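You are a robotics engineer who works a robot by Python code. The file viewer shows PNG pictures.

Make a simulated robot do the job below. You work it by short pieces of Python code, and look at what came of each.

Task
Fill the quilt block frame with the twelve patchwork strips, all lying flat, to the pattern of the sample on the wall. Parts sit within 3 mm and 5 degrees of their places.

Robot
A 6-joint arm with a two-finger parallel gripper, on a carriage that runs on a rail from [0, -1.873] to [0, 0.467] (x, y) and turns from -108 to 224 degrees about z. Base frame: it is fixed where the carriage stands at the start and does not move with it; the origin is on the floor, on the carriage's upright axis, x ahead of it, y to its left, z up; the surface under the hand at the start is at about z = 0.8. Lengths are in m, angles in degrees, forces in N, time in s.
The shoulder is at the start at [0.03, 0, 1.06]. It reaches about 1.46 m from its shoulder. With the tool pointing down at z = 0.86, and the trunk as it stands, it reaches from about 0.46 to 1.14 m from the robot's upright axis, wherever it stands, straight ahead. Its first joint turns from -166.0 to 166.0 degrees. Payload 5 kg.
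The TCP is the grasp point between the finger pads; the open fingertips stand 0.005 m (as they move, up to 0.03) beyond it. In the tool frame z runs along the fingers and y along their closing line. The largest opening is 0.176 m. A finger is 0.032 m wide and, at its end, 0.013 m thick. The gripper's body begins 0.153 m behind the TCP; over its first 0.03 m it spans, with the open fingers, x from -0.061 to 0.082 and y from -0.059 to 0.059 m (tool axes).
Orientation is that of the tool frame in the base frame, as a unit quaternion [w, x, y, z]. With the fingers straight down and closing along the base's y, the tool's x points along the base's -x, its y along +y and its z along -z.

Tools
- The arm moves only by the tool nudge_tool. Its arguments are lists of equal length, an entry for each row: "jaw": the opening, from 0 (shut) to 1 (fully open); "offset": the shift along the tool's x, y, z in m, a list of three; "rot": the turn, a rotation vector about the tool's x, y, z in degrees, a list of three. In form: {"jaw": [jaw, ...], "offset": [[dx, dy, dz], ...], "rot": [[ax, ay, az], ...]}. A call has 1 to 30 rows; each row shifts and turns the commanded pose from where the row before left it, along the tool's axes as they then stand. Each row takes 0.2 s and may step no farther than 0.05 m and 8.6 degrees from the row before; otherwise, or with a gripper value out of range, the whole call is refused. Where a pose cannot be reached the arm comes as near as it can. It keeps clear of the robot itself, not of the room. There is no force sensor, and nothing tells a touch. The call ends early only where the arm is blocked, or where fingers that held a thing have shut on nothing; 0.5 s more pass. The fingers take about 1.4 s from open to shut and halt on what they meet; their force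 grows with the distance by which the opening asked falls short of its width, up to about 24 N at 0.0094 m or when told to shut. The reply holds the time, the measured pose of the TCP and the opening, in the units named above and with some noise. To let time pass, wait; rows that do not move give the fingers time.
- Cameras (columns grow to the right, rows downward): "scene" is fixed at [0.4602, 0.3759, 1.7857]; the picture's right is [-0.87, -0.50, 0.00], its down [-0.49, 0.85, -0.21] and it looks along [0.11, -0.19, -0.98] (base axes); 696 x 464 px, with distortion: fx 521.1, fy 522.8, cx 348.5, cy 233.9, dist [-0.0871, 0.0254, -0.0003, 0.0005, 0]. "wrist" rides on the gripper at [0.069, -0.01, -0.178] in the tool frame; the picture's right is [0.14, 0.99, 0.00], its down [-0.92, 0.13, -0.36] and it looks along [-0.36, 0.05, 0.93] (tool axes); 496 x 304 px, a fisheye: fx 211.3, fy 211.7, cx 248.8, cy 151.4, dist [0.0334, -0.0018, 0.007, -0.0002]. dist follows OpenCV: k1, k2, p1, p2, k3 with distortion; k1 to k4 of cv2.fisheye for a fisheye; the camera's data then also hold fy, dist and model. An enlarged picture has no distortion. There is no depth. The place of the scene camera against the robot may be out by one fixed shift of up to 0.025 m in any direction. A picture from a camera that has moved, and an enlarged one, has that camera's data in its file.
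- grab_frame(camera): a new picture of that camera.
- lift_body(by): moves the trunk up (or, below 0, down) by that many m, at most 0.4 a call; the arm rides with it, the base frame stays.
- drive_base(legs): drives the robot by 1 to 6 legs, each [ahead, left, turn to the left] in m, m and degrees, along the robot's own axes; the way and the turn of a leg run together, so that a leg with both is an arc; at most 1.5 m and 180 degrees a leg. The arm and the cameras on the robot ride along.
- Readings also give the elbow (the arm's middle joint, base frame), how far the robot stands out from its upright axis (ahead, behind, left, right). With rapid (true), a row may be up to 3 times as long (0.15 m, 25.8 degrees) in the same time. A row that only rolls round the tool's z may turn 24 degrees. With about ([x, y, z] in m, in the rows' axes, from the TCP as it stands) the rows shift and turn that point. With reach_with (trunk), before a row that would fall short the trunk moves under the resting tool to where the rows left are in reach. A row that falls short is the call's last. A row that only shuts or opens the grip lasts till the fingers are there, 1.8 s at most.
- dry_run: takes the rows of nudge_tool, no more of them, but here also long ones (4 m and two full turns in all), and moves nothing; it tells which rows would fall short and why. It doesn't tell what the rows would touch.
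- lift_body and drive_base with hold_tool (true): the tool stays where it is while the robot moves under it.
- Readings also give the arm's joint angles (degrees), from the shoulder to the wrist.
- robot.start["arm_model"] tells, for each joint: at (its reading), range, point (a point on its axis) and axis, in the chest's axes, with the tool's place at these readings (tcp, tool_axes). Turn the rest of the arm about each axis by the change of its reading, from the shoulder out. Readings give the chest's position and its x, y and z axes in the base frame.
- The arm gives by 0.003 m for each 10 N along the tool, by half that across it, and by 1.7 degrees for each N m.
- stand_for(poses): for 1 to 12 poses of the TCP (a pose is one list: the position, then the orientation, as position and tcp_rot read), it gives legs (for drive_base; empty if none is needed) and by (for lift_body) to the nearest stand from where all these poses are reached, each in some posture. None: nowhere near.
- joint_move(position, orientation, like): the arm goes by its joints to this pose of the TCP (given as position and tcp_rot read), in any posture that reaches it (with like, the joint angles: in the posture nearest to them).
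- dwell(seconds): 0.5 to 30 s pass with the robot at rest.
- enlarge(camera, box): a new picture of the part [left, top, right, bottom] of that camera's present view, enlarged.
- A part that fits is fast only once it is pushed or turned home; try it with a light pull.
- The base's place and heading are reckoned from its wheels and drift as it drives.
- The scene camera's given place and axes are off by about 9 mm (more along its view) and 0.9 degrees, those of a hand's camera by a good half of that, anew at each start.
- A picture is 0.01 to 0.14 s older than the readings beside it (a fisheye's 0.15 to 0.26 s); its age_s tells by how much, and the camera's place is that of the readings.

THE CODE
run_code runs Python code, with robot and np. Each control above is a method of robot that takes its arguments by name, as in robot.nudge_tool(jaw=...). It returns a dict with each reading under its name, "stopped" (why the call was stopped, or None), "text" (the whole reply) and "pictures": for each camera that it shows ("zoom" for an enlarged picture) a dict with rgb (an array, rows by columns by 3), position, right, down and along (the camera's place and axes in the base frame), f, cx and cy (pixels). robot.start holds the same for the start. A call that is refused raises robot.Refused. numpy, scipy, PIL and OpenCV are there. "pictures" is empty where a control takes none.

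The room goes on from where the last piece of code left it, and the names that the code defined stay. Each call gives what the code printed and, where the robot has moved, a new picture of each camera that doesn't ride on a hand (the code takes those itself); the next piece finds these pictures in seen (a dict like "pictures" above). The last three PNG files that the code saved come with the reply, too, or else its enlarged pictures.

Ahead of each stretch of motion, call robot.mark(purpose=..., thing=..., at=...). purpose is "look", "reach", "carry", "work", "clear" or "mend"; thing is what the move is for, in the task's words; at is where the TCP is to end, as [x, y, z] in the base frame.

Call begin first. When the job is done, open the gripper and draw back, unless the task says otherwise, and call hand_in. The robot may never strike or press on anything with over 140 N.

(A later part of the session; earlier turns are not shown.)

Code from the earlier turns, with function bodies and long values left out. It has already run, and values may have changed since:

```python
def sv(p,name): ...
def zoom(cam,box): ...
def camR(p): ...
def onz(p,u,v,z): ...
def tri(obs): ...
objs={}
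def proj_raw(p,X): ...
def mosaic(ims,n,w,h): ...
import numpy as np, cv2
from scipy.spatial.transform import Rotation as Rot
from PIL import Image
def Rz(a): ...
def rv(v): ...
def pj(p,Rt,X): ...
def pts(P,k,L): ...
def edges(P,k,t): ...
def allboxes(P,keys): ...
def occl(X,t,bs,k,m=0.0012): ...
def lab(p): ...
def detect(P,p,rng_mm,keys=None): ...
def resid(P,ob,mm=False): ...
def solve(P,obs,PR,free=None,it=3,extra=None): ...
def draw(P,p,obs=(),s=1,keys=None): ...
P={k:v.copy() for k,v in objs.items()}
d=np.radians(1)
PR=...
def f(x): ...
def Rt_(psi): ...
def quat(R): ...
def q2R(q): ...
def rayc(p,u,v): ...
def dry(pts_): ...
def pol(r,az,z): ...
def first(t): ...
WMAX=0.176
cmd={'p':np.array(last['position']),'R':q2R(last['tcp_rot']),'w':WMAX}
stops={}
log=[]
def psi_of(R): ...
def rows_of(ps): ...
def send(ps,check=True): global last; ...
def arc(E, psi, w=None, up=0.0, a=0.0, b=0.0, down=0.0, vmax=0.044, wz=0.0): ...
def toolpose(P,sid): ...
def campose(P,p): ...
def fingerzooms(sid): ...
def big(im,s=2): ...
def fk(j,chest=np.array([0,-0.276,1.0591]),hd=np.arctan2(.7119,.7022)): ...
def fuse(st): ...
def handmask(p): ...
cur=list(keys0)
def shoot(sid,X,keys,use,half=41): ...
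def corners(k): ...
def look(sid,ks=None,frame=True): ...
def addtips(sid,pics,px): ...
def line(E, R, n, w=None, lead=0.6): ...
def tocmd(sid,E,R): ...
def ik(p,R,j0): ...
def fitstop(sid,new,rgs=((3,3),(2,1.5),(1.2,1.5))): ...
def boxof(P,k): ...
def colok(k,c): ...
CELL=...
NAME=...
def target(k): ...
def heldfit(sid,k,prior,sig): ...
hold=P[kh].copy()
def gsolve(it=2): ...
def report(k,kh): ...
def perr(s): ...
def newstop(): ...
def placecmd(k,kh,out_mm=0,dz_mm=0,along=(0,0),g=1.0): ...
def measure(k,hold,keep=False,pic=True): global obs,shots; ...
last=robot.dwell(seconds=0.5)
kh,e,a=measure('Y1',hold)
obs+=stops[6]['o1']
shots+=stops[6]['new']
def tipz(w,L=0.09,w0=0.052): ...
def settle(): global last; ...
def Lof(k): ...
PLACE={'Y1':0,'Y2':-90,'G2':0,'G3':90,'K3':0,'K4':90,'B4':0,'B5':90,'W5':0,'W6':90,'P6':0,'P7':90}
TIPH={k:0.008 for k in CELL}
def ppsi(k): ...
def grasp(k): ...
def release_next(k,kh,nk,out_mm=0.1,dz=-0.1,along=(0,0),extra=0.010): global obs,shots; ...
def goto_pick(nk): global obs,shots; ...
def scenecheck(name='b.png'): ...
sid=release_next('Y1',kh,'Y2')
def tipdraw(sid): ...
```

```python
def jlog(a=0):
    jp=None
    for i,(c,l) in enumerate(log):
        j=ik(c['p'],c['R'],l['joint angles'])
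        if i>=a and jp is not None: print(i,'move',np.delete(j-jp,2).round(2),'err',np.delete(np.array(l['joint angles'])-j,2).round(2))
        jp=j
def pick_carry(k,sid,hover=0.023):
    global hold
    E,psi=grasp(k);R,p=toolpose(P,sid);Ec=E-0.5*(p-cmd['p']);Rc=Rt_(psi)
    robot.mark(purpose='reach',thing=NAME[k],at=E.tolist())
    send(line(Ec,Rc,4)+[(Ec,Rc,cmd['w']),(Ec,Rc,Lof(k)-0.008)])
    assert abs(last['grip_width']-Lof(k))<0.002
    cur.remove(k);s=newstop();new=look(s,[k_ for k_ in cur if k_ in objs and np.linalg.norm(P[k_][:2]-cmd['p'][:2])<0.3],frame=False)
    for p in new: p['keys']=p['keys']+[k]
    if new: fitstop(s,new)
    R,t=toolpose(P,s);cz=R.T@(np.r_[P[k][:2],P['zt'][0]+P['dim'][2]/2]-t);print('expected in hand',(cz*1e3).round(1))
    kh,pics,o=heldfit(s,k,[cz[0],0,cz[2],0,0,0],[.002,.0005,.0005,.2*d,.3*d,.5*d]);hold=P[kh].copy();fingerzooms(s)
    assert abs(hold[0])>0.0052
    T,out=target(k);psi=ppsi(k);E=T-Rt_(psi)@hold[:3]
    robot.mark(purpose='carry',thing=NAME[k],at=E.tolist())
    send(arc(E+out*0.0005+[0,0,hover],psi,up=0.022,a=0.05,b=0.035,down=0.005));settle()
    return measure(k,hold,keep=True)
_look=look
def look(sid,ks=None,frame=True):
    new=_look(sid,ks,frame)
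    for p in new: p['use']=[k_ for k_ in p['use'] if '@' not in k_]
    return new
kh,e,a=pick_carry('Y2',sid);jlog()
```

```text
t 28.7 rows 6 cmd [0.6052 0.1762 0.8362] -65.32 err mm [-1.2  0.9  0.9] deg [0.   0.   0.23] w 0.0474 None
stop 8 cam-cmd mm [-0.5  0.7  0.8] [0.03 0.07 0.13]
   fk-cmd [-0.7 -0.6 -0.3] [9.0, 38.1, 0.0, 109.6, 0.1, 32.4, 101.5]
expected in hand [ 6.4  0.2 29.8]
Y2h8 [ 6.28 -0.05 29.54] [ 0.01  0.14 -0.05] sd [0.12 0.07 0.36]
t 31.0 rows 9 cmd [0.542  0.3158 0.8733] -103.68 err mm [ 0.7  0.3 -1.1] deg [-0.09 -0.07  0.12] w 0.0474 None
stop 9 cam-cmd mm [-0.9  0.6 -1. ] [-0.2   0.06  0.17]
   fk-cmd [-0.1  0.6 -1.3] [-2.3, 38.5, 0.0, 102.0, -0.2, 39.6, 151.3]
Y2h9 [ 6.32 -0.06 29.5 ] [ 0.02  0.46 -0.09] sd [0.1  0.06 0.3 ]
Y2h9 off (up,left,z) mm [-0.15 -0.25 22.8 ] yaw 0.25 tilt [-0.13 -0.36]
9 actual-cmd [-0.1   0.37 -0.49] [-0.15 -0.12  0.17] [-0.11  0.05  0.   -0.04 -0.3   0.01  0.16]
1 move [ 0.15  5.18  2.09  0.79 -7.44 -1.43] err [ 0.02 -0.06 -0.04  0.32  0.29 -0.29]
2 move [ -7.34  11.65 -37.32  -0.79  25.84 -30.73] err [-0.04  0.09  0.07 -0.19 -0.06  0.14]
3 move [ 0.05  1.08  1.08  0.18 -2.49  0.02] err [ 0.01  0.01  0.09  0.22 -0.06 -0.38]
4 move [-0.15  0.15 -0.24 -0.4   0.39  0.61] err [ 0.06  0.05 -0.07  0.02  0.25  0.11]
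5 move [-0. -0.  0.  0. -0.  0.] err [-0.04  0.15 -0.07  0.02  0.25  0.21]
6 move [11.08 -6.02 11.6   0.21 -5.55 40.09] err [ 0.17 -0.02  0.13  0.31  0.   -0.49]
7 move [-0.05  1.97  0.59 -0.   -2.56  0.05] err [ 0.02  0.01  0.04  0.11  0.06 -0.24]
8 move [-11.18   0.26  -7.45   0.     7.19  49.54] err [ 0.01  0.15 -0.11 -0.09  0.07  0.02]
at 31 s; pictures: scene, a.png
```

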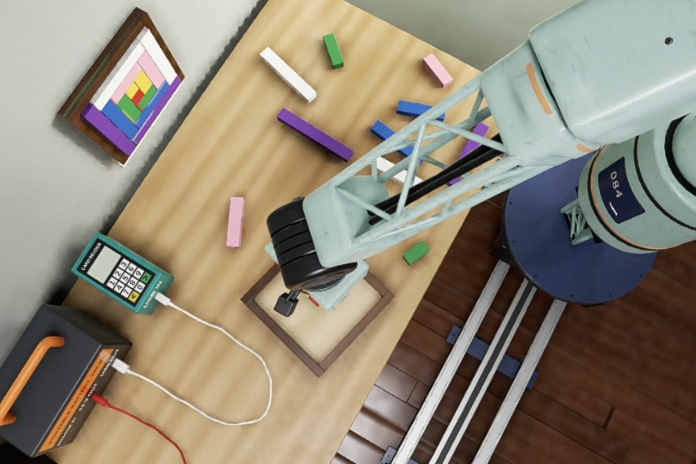

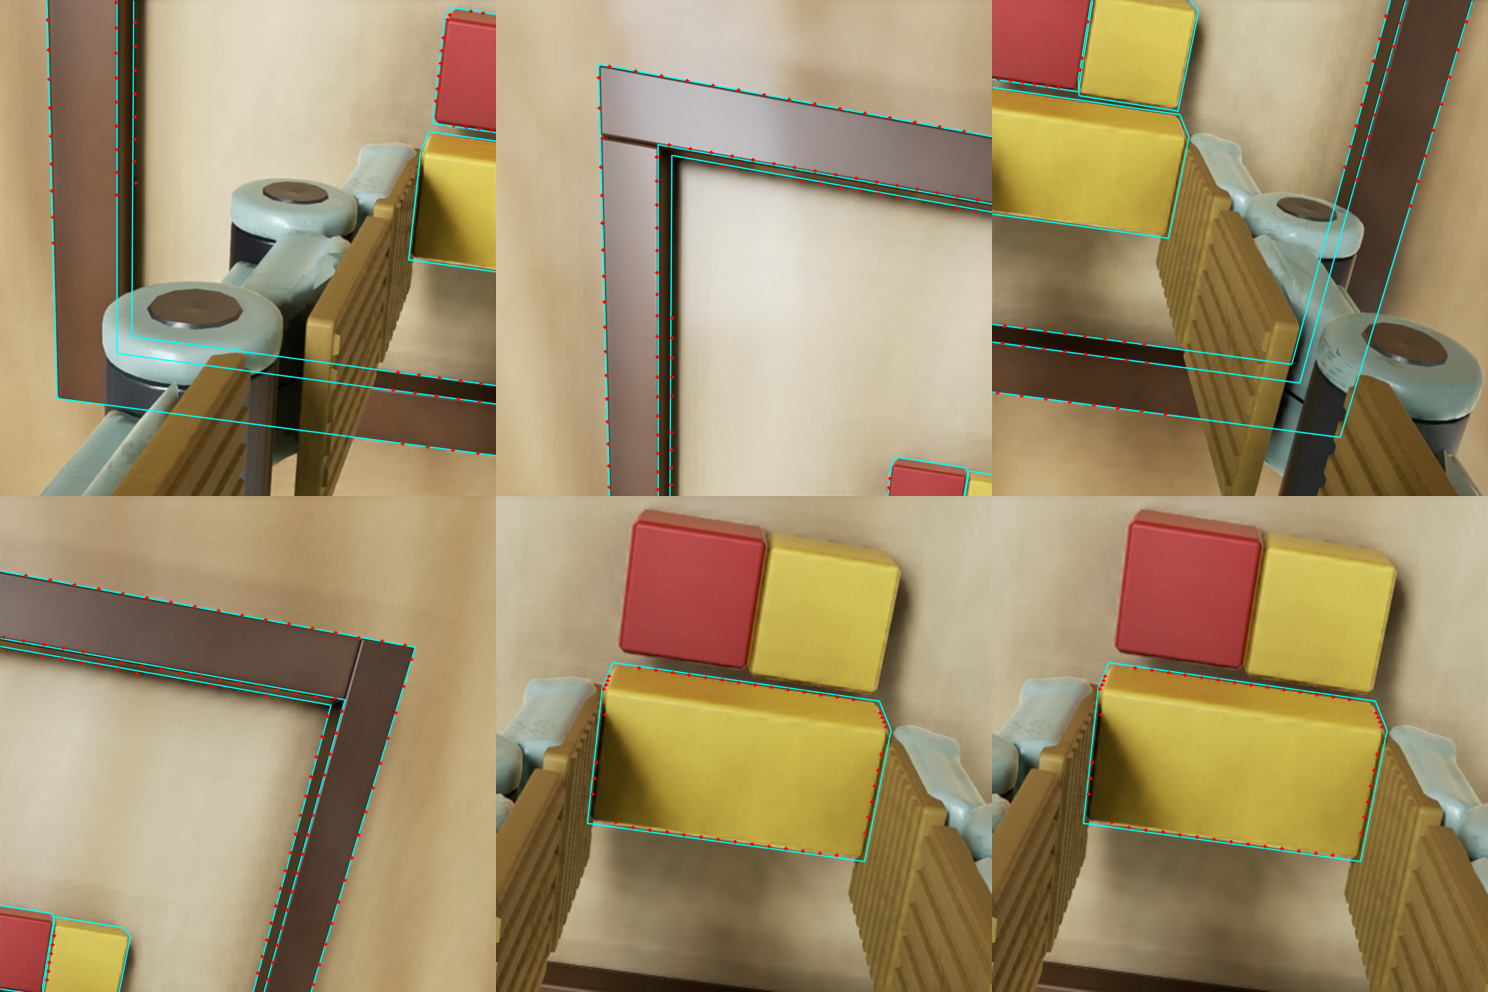

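```python
def lower(k,kh,out1=1.3,out2=0.1,dz=0.4,along=(0,0),slide_at=6):
    E1,Rc=placecmd(k,kh,out1,dz,along,g=0);E2,_=placecmd(k,kh,out2,dz,along,g=0)
    S=cmd['p'];H=S[2]-E2[2];dr=Rot.from_matrix(Rc@cmd['R'].T).as_rotvec();ps=[]
    for zf,u,v in((0.93,1,0),(0.78,1,0),(0.55,1,0),(0.3,1,0.15),(0.1,1,0.55),(0.02,1,0.9),(0,1,1)):
        X=S+(E1-S)*u+(E2-E1)*v;X[2]=E2[2]+zf*H;ps.append((X,rv(dr*u)@cmd['R'],cmd['w']))
    robot.mark(purpose='carry',thing=NAME[k],at=E2.tolist())
    send(ps);settle();return measure(k,P[kh].copy())
kh,e,a=lower('Y2',kh,1.5);jlog(9)
```

```text
t 33.3 rows 7 cmd [0.5422 0.3159 0.851 ] -103.93 err mm [-0.1  0.8  0.7] deg [-0.16  0.02 -0.13] w 0.0474 None
stop 10 cam-cmd mm [-0.6 -0.4  1.3] [-0.17  0.06 -0.09]
   fk-cmd [-1.1 -0.3 -0.5] [-2.3, 39.8, 0.0, 102.7, -0.2, 37.6, 151.8]
Y2h10 [ 6.24 -0.11 29.53] [ 0.04  0.5  -0.21] sd [0.14 0.07 0.33]
Y2h10 off (up,left,z) mm [-0.47 -0.78  1.26] yaw -0.11 tilt [-0.07 -0.38]
10 actual-cmd [-0.66 -0.14  0.39] [-0.14 -0.08 -0.05] [-0.1  -0.04  0.    0.03 -0.25  0.07  0.35]
9 move [ 0.    1.43  0.54 -0.   -1.97  0.25] err [-0.1   0.01  0.05 -0.09  0.15  0.27]
at 34 s; pictures: scene, a.png
```

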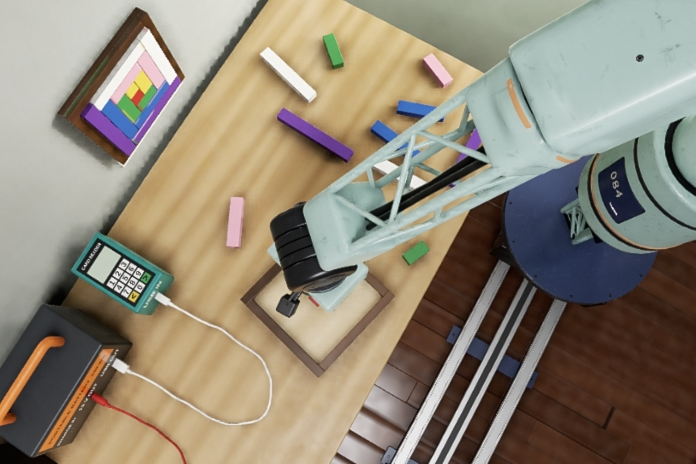

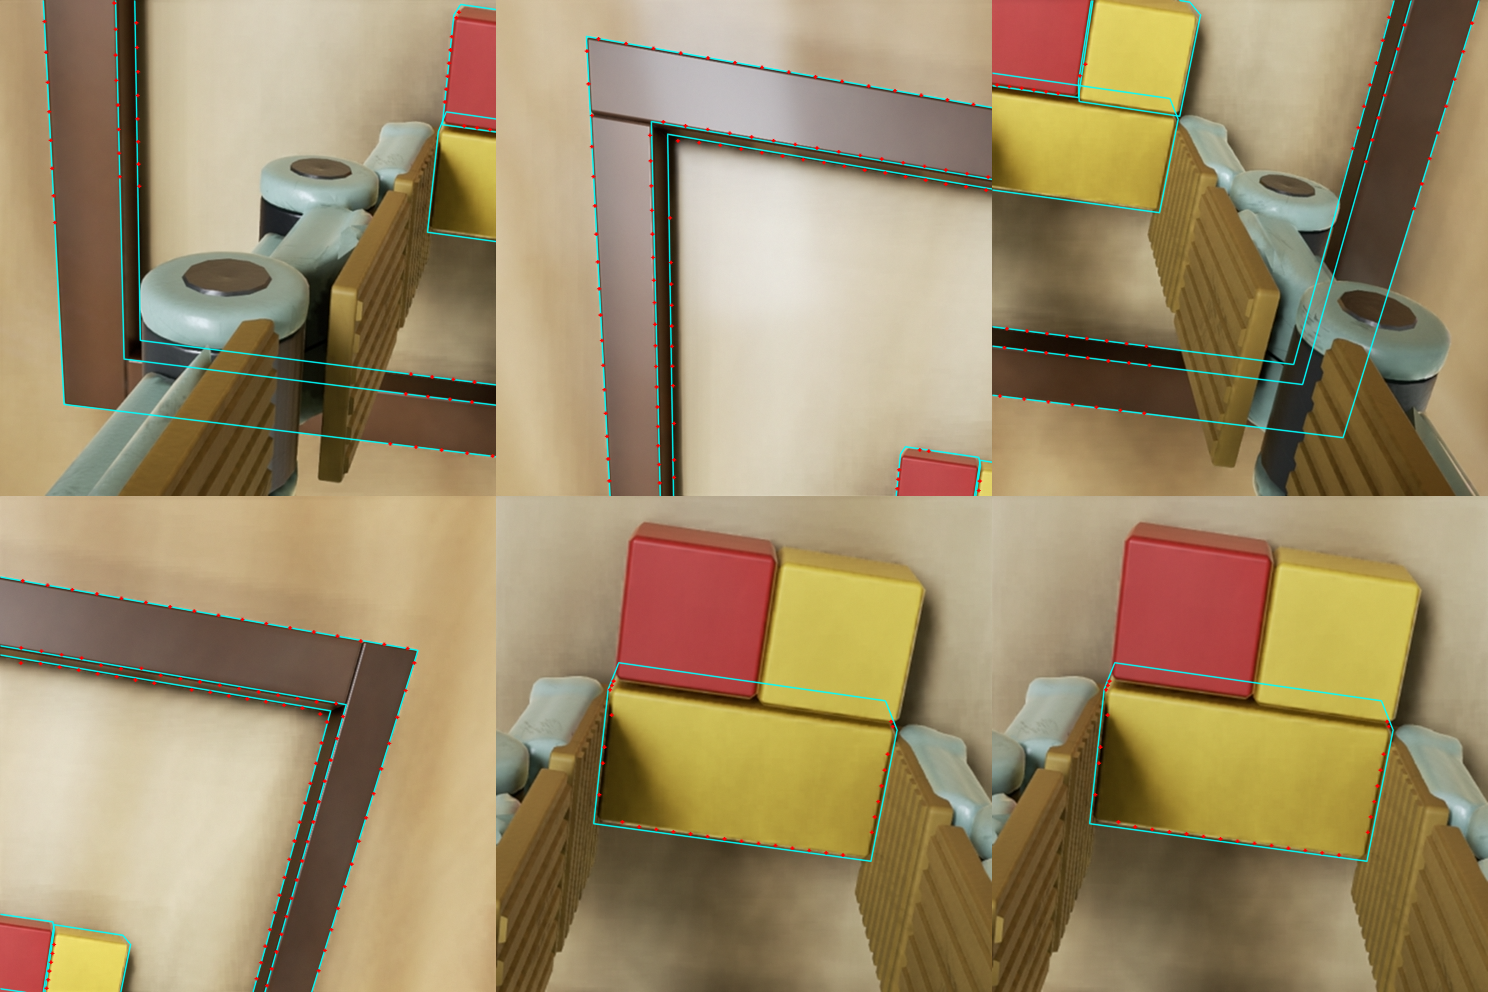

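```python
def seat(k,kh,out=0.0,dz=0.0,along=(0,0),gain=1.0,yawmin=0.2):
    Ec,Rc=placecmd(k,kh,out,dz,along,g=0)
    if abs(psi_of(Rc)-psi_of(cmd['R']))<yawmin: Rc=cmd['R']
    Ec=cmd['p']+gain*(Ec-cmd['p'])
    robot.mark(purpose='carry',thing=NAME[k],at=Ec.tolist())
    send([(Ec,Rc,cmd['w'])]);settle();return measure(k,hold)
kh,e,a=seat('Y2',kh);jlog(10)
```

```text
t 34.1 rows 1 cmd [0.5428 0.3166 0.8497] -103.93 err mm [-0.3  0.6  1.5] deg [-0.25 -0.05 -0.13] w 0.0474 None
stop 11 cam-cmd mm [0.6 0.3 1.5] [-0.13 -0.08 -0.15]
   fk-cmd [-0.3 -1.3 -0. ] [-2.2, 39.9, 0.0, 102.6, -0.2, 37.6, 151.8]
Y2h11 [ 6.16 -0.05 29.59] [ 0.02  0.17 -0.22] sd [0.15 0.08 0.34]
Y2h11 off (up,left,z) mm [ 0.2  -0.21  0.66] yaw -0.09 tilt [-0.12 -0.16]
11 actual-cmd [-0.6  -0.34  1.09] [-0.04 -0.14 -0.05] [-0.07 -0.13  0.    0.12 -0.21 -0.05  0.28]
10 move [ 0.    0.14 -0.1  -0.   -0.03 -0.  ] err [-0.1  -0.02 -0.05 -0.19  0.18  0.27]
at 35 s; pictures: scene, a.png
```

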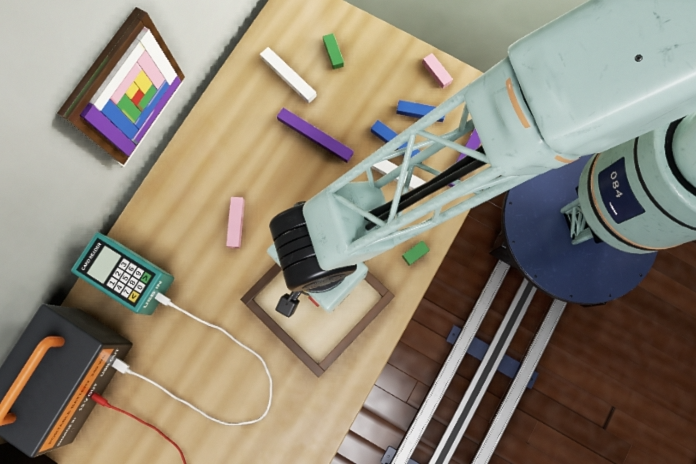

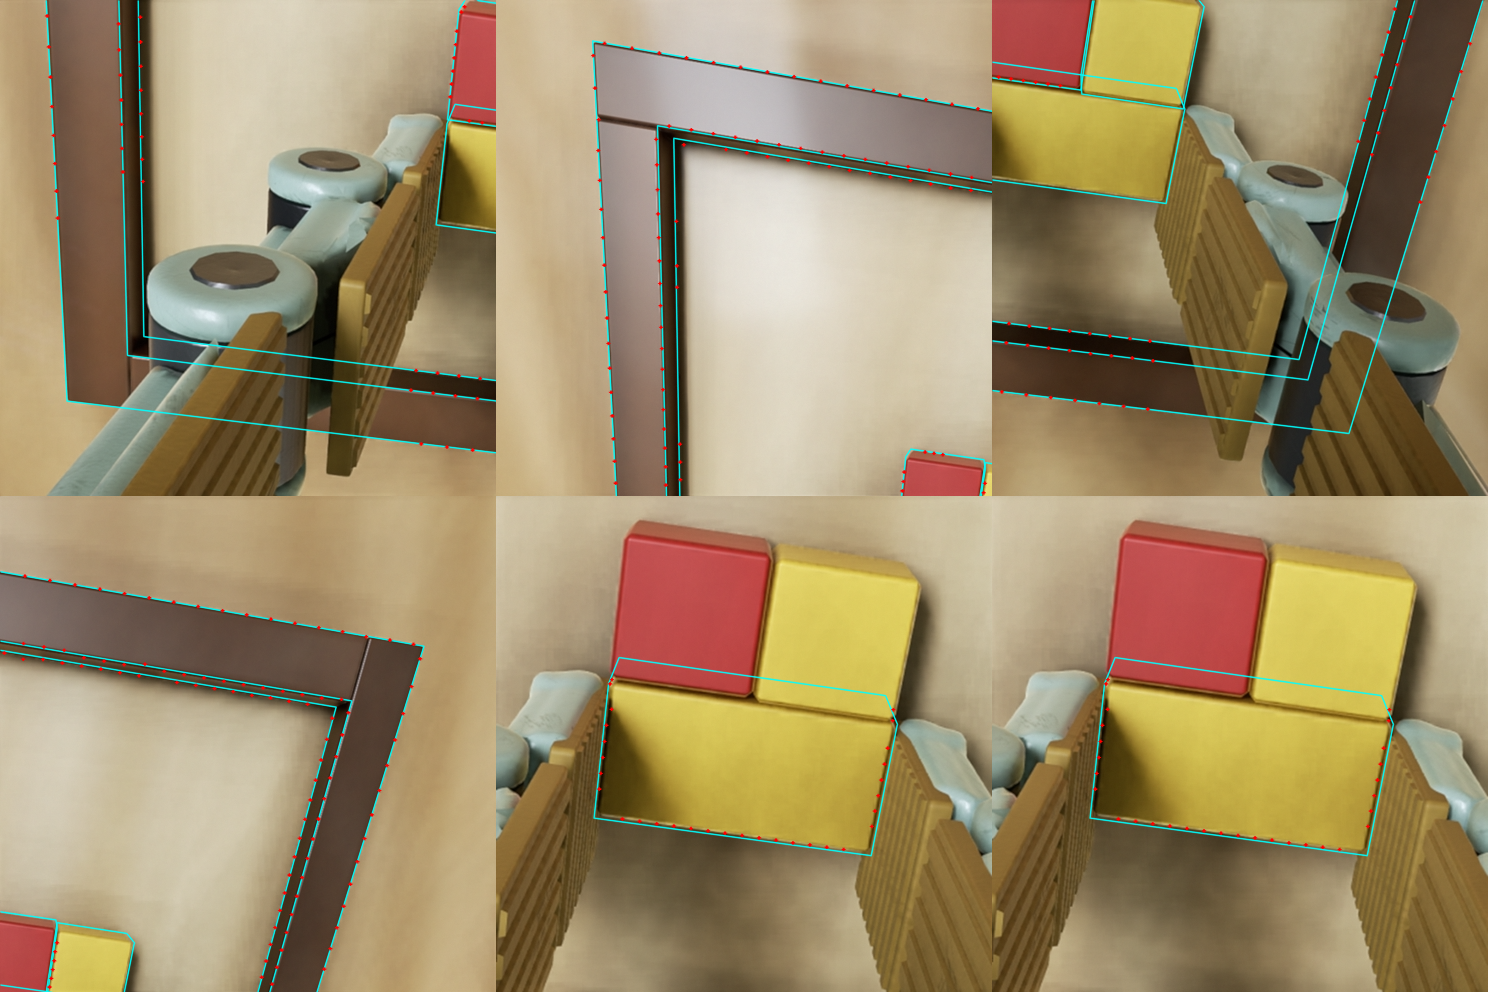

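```python
def release(k,extra=0.010):
    robot.mark(purpose='clear',thing=NAME[k],at=(cmd['p']+[0,0,0.02]).tolist())
    send([(cmd['p'],cmd['R'],min(WMAX,Lof(k)+extra))])
    T,_=target(k);P[k+'@']=np.array([T[0],T[1],P['F'][2]+(np.pi/2 if CELL[k][2] in 'ud' else 0)]);cur.append(k+'@')
release('Y2');sid=goto_pick('G2');scenecheck()
kh,e,a=pick_carry('G2',sid)
```

```text
t 35.3 rows 1 cmd [0.5428 0.3166 0.8497] -103.93 err mm [-0.6 -0.4 -0.1] deg [-0.18 -0.14 -0.13] w 0.0578 None
t 38.6 rows 14 cmd [0.4153 0.1861 0.8643] -24.18 err mm [ 0.9 -1.3  0.4] deg [0.25 0.06 0.17] w 0.0609 None
stop 12 cam-cmd mm [ 1.9 -0.7 -0.3] [ 0.03 -0.02  0.14]
   fk-cmd [ 0.3 -0.4  0.1] [-2.7, 28.9, 0.0, 126.4, 0.2, 24.6, 71.9]
12 actual-cmd [ 0.69 -0.41  0.05] [ 0.05 -0.07  0.15] [ 0.06 -0.02  0.    0.04 -0.05 -0.1  -0.17]
grasp moved by [ 0.08 -0.1   0.08] 0.01 zt [0.7979] dim [24.0473  0.4819 18.0927  1.682 ] fd [ 84.6149 100.0208  23.8083  13.7367]
Y1@ off (up,left,z) mm [ 0.13 -0.69  0.  ] yaw -0.48 tilt [0. 0.]
Y2@ off (up,left,z) mm [ 0.4  -0.21  0.  ] yaw -0.09 tilt [0. 0.]
t 41.2 rows 6 cmd [0.4151 0.1862 0.8364] -24.17 err mm [-1.4  0.5  0.7] deg [0.14 0.09 0.15] w 0.0477 None
stop 13 cam-cmd mm [-0.6  0.7  1.7] [0.1  0.05 0.1 ]
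   fk-cmd [-0.9 -0.8  0.1] [-2.8, 31.3, 0.0, 127.2, 0.2, 21.5, 72.0]
expected in hand [-7.8 -0.2 30.4]
G2h13 [-7.93  0.03 31.08] [-0.    0.05 -0.1 ] sd [0.14 0.05 0.34]
t 43.2 rows 8 cmd [0.5032 0.3445 0.8748] -13.65 err mm [ 0.6 -0.8 -0.9] deg [-0.11  0.01  0.09] w 0.0477 None
stop 14 cam-cmd mm [ 0.7  1.2 -1.8] [-0.17  0.06  0.05]
   fk-cmd [ 0.5 -0.3 -1.6] [-5.8, 38.2, 0.0, 102.5, -0.2, 39.4, 65.0]
G2h14 [-8.13 -0.02 31.32] [0.01 0.32 0.04] sd [0.12 0.05 0.28]
G2h14 off (up,left,z) mm [-0.12  0.26 21.17] yaw -0.01 tilt [0.25 0.15]
14 actual-cmd [ 0.28  0.26 -1.54] [-0.15 -0.04  0.03] [-0.05  0.15  0.   -0.09 -0.19  0.03  0.17]
at 44 s; pictures: scene, b.png, a.png
```

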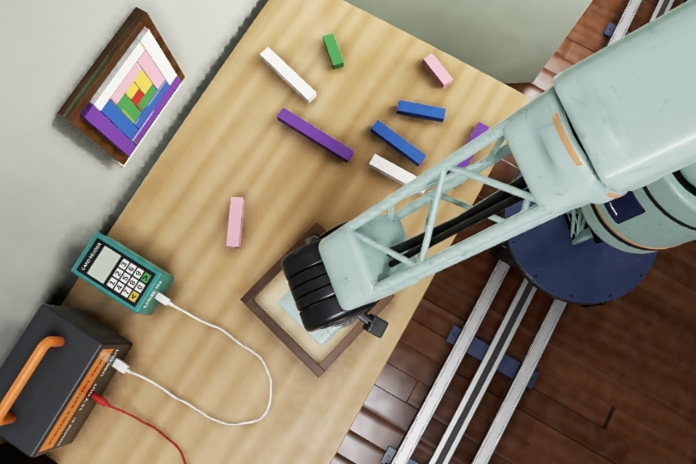

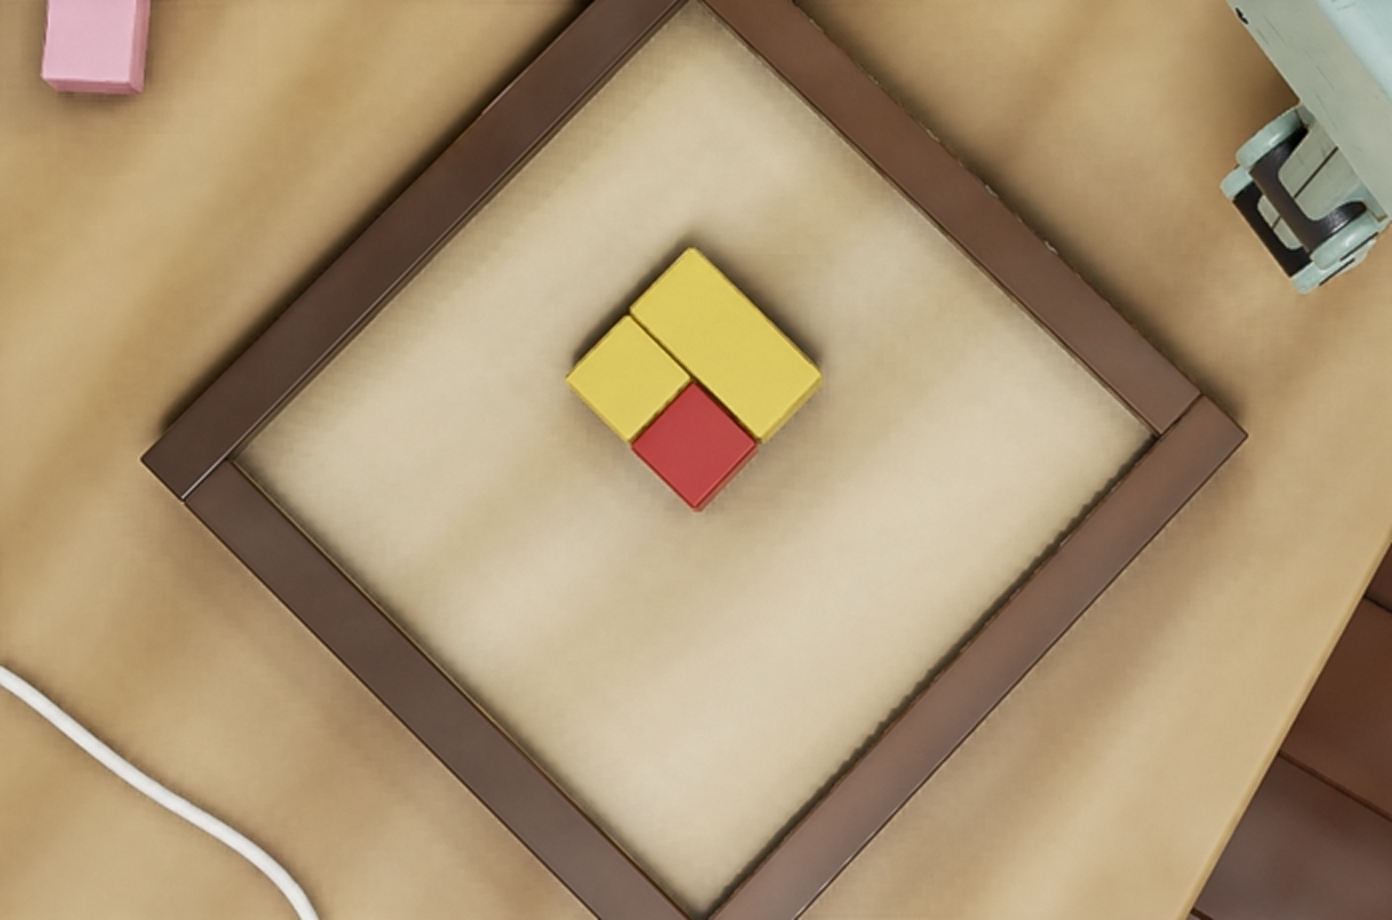

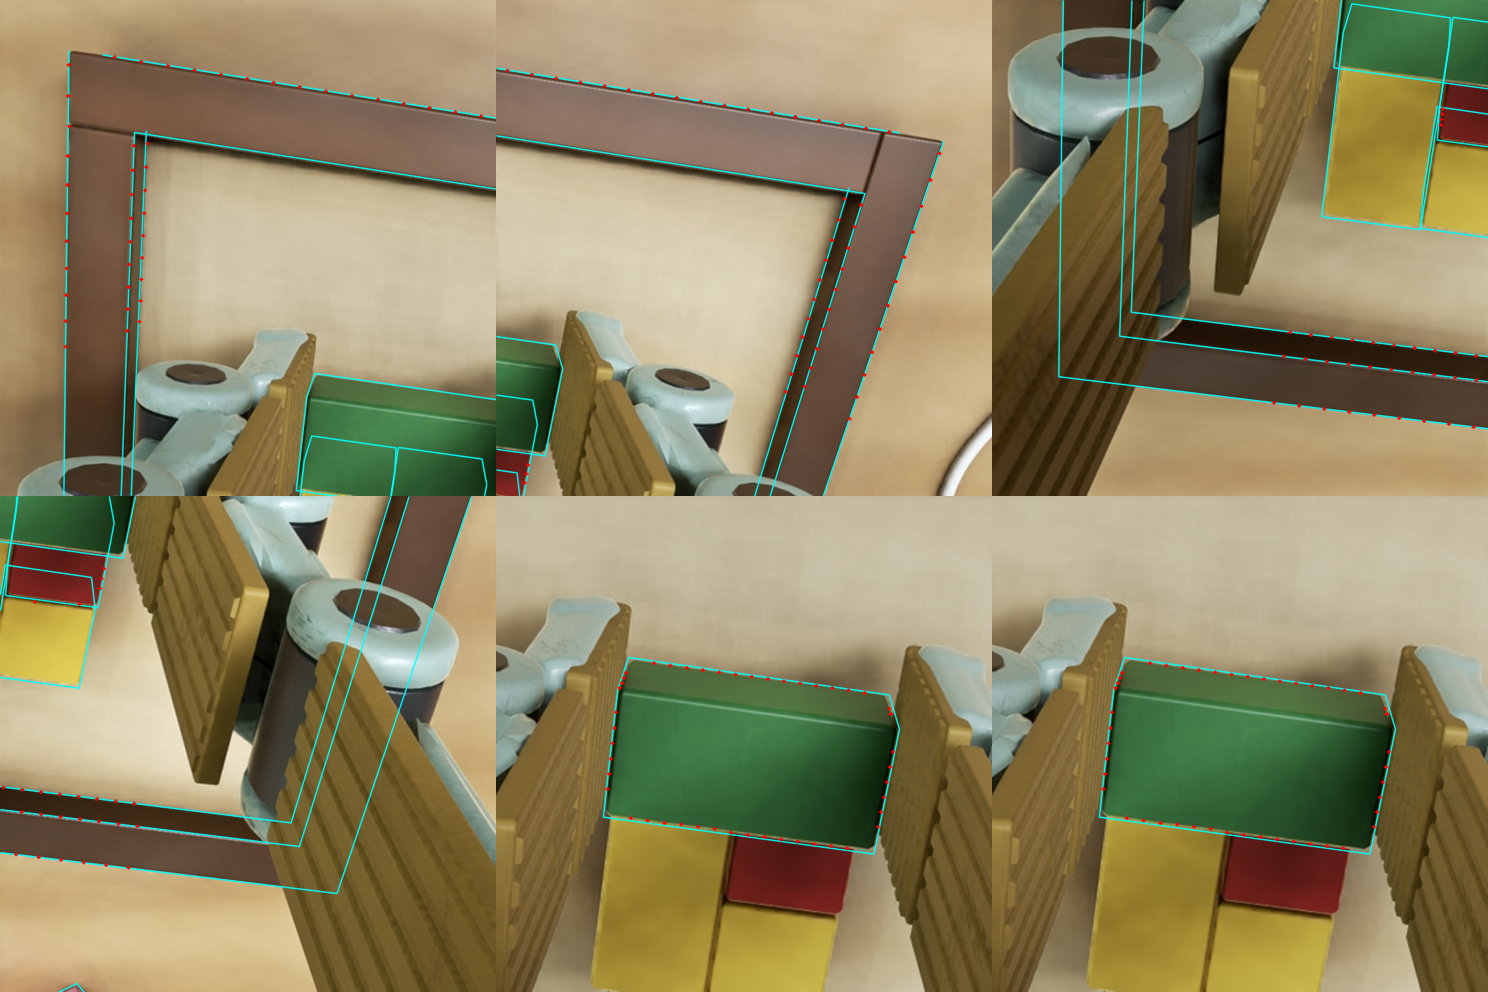

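```python
kh,e,a=lower('G2',kh,1.0,0.0,0.0,along=(0.2,0.35));jlog(len(log)-2)
```

```text
t 45.4 rows 7 cmd [0.5036 0.3445 0.8536] -13.64 err mm [-0.8 -1.2  0.3] deg [-0.24 -0.09  0.09] w 0.0477 None
stop 15 cam-cmd mm [ 0.  -0.2 -1.2] [-0.25 -0.02  0.03]
   fk-cmd [-0.3 -0.9 -0. ] [-5.8, 39.4, 0.0, 103.1, -0.2, 37.6, 65.0]
G2h15 [-8.23 -0.02 31.38] [-0.    0.73 -0.02] sd [0.12 0.05 0.27]
G2h15 off (up,left,z) mm [-0.18 -0.96  1.75] yaw 0.1 tilt [0.67 0.13]
15 actual-cmd [-0.51 -0.91  0.29] [-0.14 -0.03  0.07] [-0.04 -0.05  0.    0.06 -0.19  0.08  0.12]
14 move [ -2.97   6.69 -24.51   0.    17.82  -7.56] err [-0.01  0.15 -0.07 -0.09 -0.08  0.07]
15 move [ 0.02  1.36  0.51 -0.   -1.87 -0.02] err [-0.03 -0.01  0.02 -0.19  0.09  0.19]
at 46 s; pictures: scene, a.png
```

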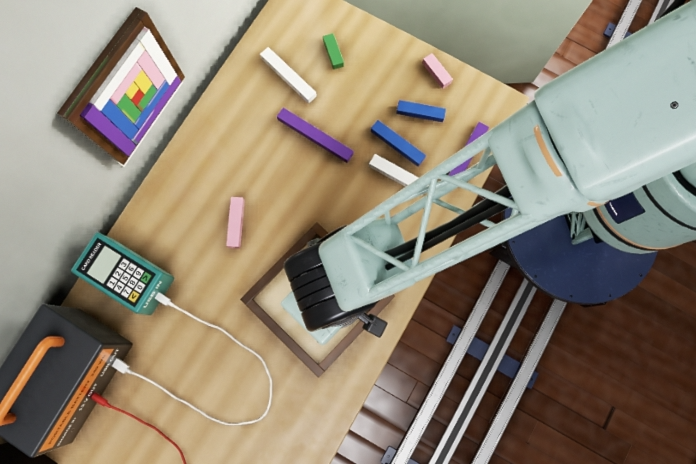

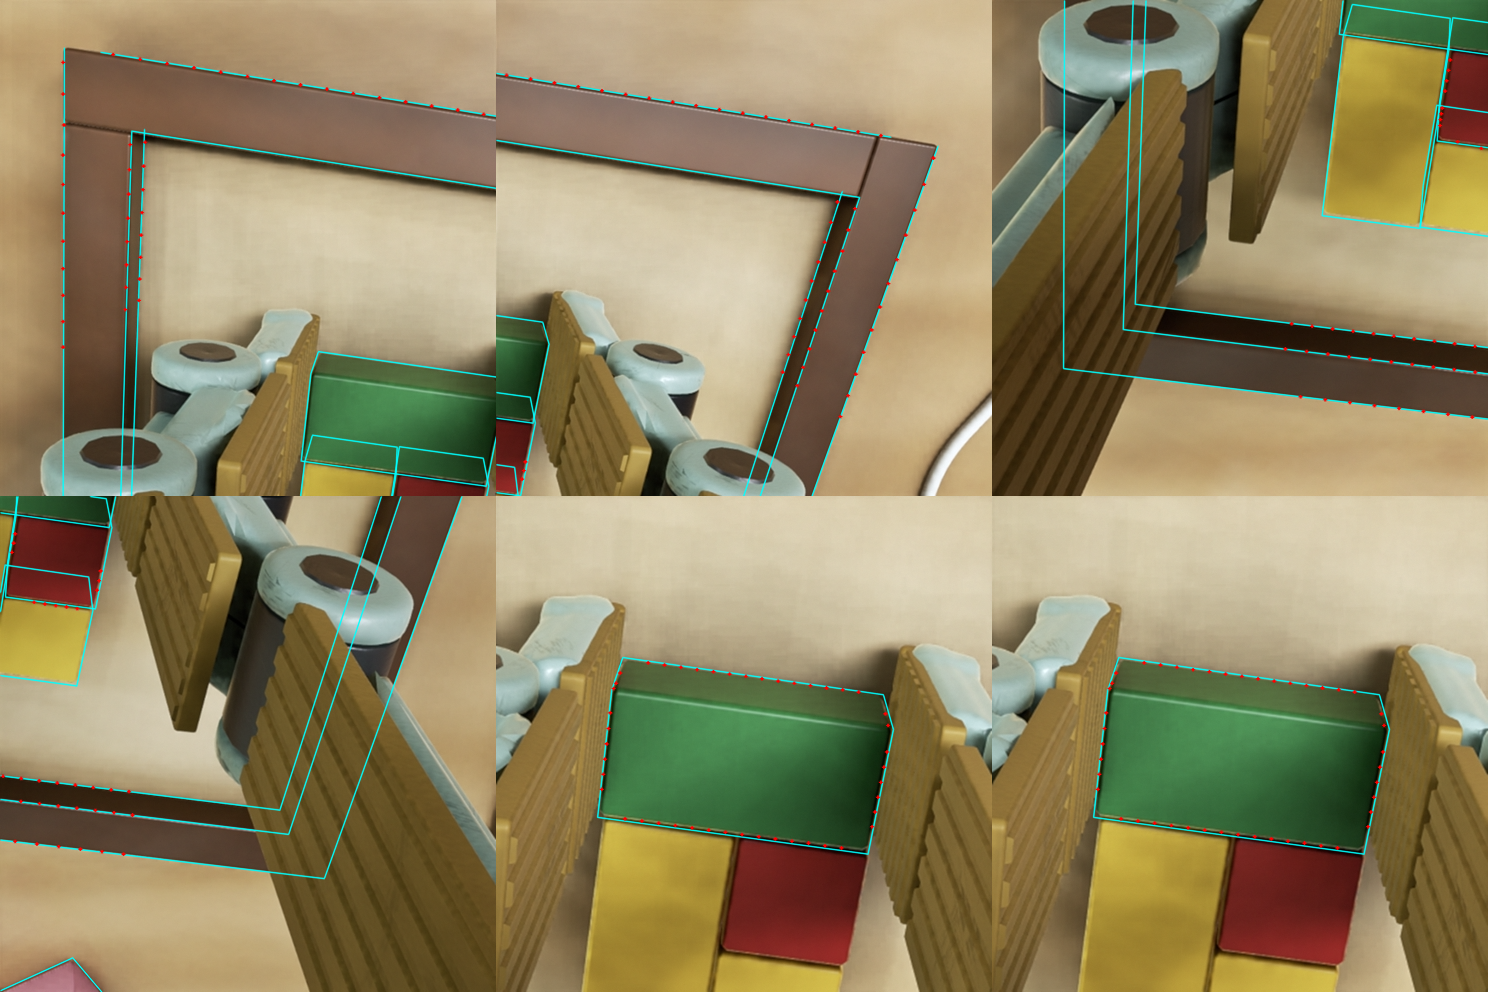

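```python
kh,e,a=seat('G2',kh,dz=0.2);jlog(len(log)-1)
```

```text
t 46.6 rows 1 cmd [0.504  0.3454 0.8521] -13.64 err mm [-0.7 -0.8  1.6] deg [-0.23  0.03  0.09] w 0.0477 None
stop 16 cam-cmd mm [0.2 0.  0.9] [-0.2  -0.03  0.05]
   fk-cmd [-0.4 -1.4 -0.6] [-5.8, 39.6, 0.0, 103.0, -0.2, 37.6, 65.0]
G2h16 [-8.1   0.01 31.19] [-0.03  0.47 -0.07] sd [0.12 0.05 0.28]
G2h16 off (up,left,z) mm [0.28 0.32 0.85] yaw 0.14 tilt [0.45 0.07]
16 actual-cmd [-0.02 -0.75  0.75] [-0.1   0.    0.06] [ 0.01 -0.06  0.    0.   -0.11  0.14  0.01]
16 move [-0.02  0.16 -0.1  -0.   -0.06  0.02] err [-0.01  0.04 -0.08 -0.19  0.15  0.17]
at 47 s; pictures: scene, a.png
```

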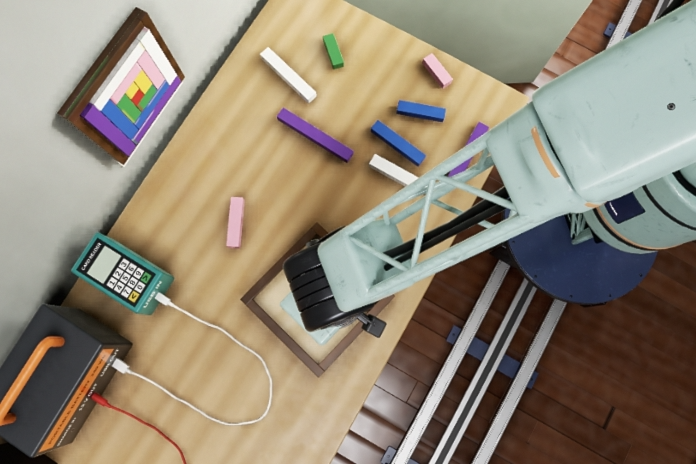

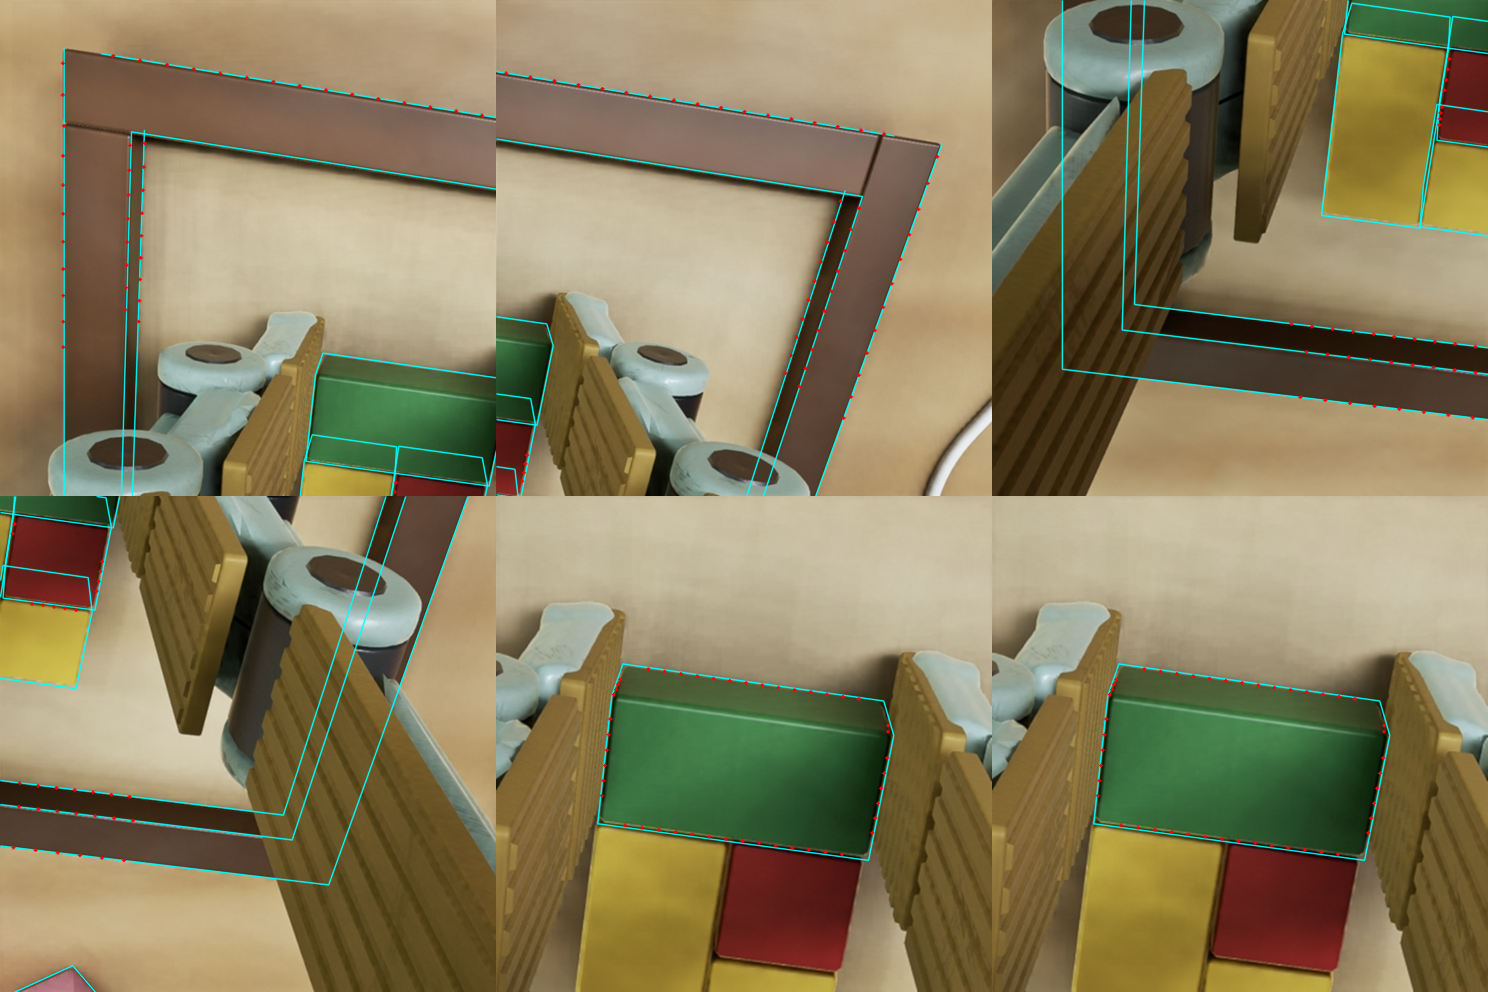

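```python
FF={'rad':-0.8,'z':0.3}
def lower(k,kh,out1=1.0,out2=0.0,dz=0.9,along=(0,0),prof=None):
    E1,Rc=placecmd(k,kh,out1,dz,along,g=0);E2,_=placecmd(k,kh,out2,dz,along,g=0)
    S=cmd['p'];er=toolpose(P,int(kh[3:]))[1]-S;rad=np.r_[S[0],S[1]+0.276,0];rad/=np.linalg.norm(rad)
    ff=rad*(er@rad-FF['rad']*1e-3)+[0,0,er[2]-FF['z']*1e-3];E1=E1+ff;E2=E2+ff
    H=S[2]-E2[2];dr=Rot.from_matrix(Rc@cmd['R'].T).as_rotvec()*0.7;ps=[]
    for zf,u,v in prof or ((0.93,1,0),(0.78,1,0),(0.55,1,0),(0.3,1,0.15),(0.1,1,0.55),(0.02,1,0.9),(0,1,1)):
        X=S+(E1-S)*u+(E2-E1)*v;X[2]=E2[2]+zf*H;ps.append((X,rv(dr*u)@cmd['R'],cmd['w']))
    robot.mark(purpose='carry',thing=NAME[k],at=E2.tolist())
    send(ps);settle();return measure(k,hold)
release('G2');sid=goto_pick('G3');scenecheck()
kh,e,a=pick_carry('G3',sid,0.024)
```

```text
t 47.6 rows 1 cmd [0.504  0.3454 0.8521] -13.64 err mm [-0.5 -1.2  1.7] deg [-0.23  0.03  0.09] w 0.0573 None
t 51.0 rows 15 cmd [ 0.7736 -0.0958  0.864 ] 48.27 err mm [ 0.6 -3.3  0.8] deg [ 0.06  0.15 -0.11] w 0.0848 None
stop 17 cam-cmd mm [ 0.6 -2.2  0.2] [-0.2   0.02 -0.3 ]
   fk-cmd [ 0.7 -2.4  0.7] [33.6, 38.7, 0.0, 102.8, -0.2, 38.5, -36.0]
17 actual-cmd [ 0.79 -2.38  0.95] [-0.18  0.05 -0.29] [ 0.11 -0.01  0.   -0.14 -0.27  0.23  0.39]
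grasp moved by [-0.25 -0.13 -0.07] -0.04 zt [0.7979] dim [24.0386  0.4868 18.1135  1.6947] fd [84.5735 99.9879 23.8335 13.7912]
Y1@ off (up,left,z) mm [ 0.11 -0.64  0.  ] yaw -0.5 tilt [0. 0.]
Y2@ off (up,left,z) mm [ 0.46 -0.28  0.  ] yaw 0.16 tilt [0. 0.]
G2@ off (up,left,z) mm [0.26 0.43 0.  ] yaw 2.21 tilt [0. 0.]
t 53.1 rows 6 cmd [ 0.773  -0.0948  0.8354] 48.23 err mm [ 0.4 -0.7  1.6] deg [-0.2   0.16  0.33] w 0.0717 None
stop 18 cam-cmd mm [ 0.2 -0.6  0.8] [-0.17  0.1   0.24]
   fk-cmd [ 0.7 -0.8  0.4] [33.4, 40.6, 0.0, 103.4, -0.2, 36.1, -36.3]
expected in hand [ 7.7 -0.1 29.3]
G3h18 [ 7.59 -0.17 29.62] [-0.03 -0.02  0.09] sd [0.08 0.05 0.24]
t 56.8 rows 16 cmd [0.5451 0.3797 0.8744] 76.33 err mm [ 0.4 -1.3  1.5] deg [ 0.18  0.14 -0.13] w 0.0717 None
stop 19 cam-cmd mm [-0.3  0.6  1. ] [ 0.04  0.08 -0.16]
   fk-cmd [-0.1 -0.1  0.5] [-5.0, 41.5, 0.0, 94.6, 0.2, 43.9, -25.9]
G3h19 [ 7.44 -0.04 29.78] [0.02 0.64 0.09] sd [0.07 0.05 0.21]
G3h19 off (up,left,z) mm [-0.45  0.29 24.68] yaw -0.21 tilt [0.16 0.44]
19 actual-cmd [-0.25 -0.37  0.85] [ 0.22  0.13 -0.12] [ 0.1  -0.11  0.    0.12  0.35 -0.1  -0.24]
at 57 s; pictures: scene, b.png, a.png
```

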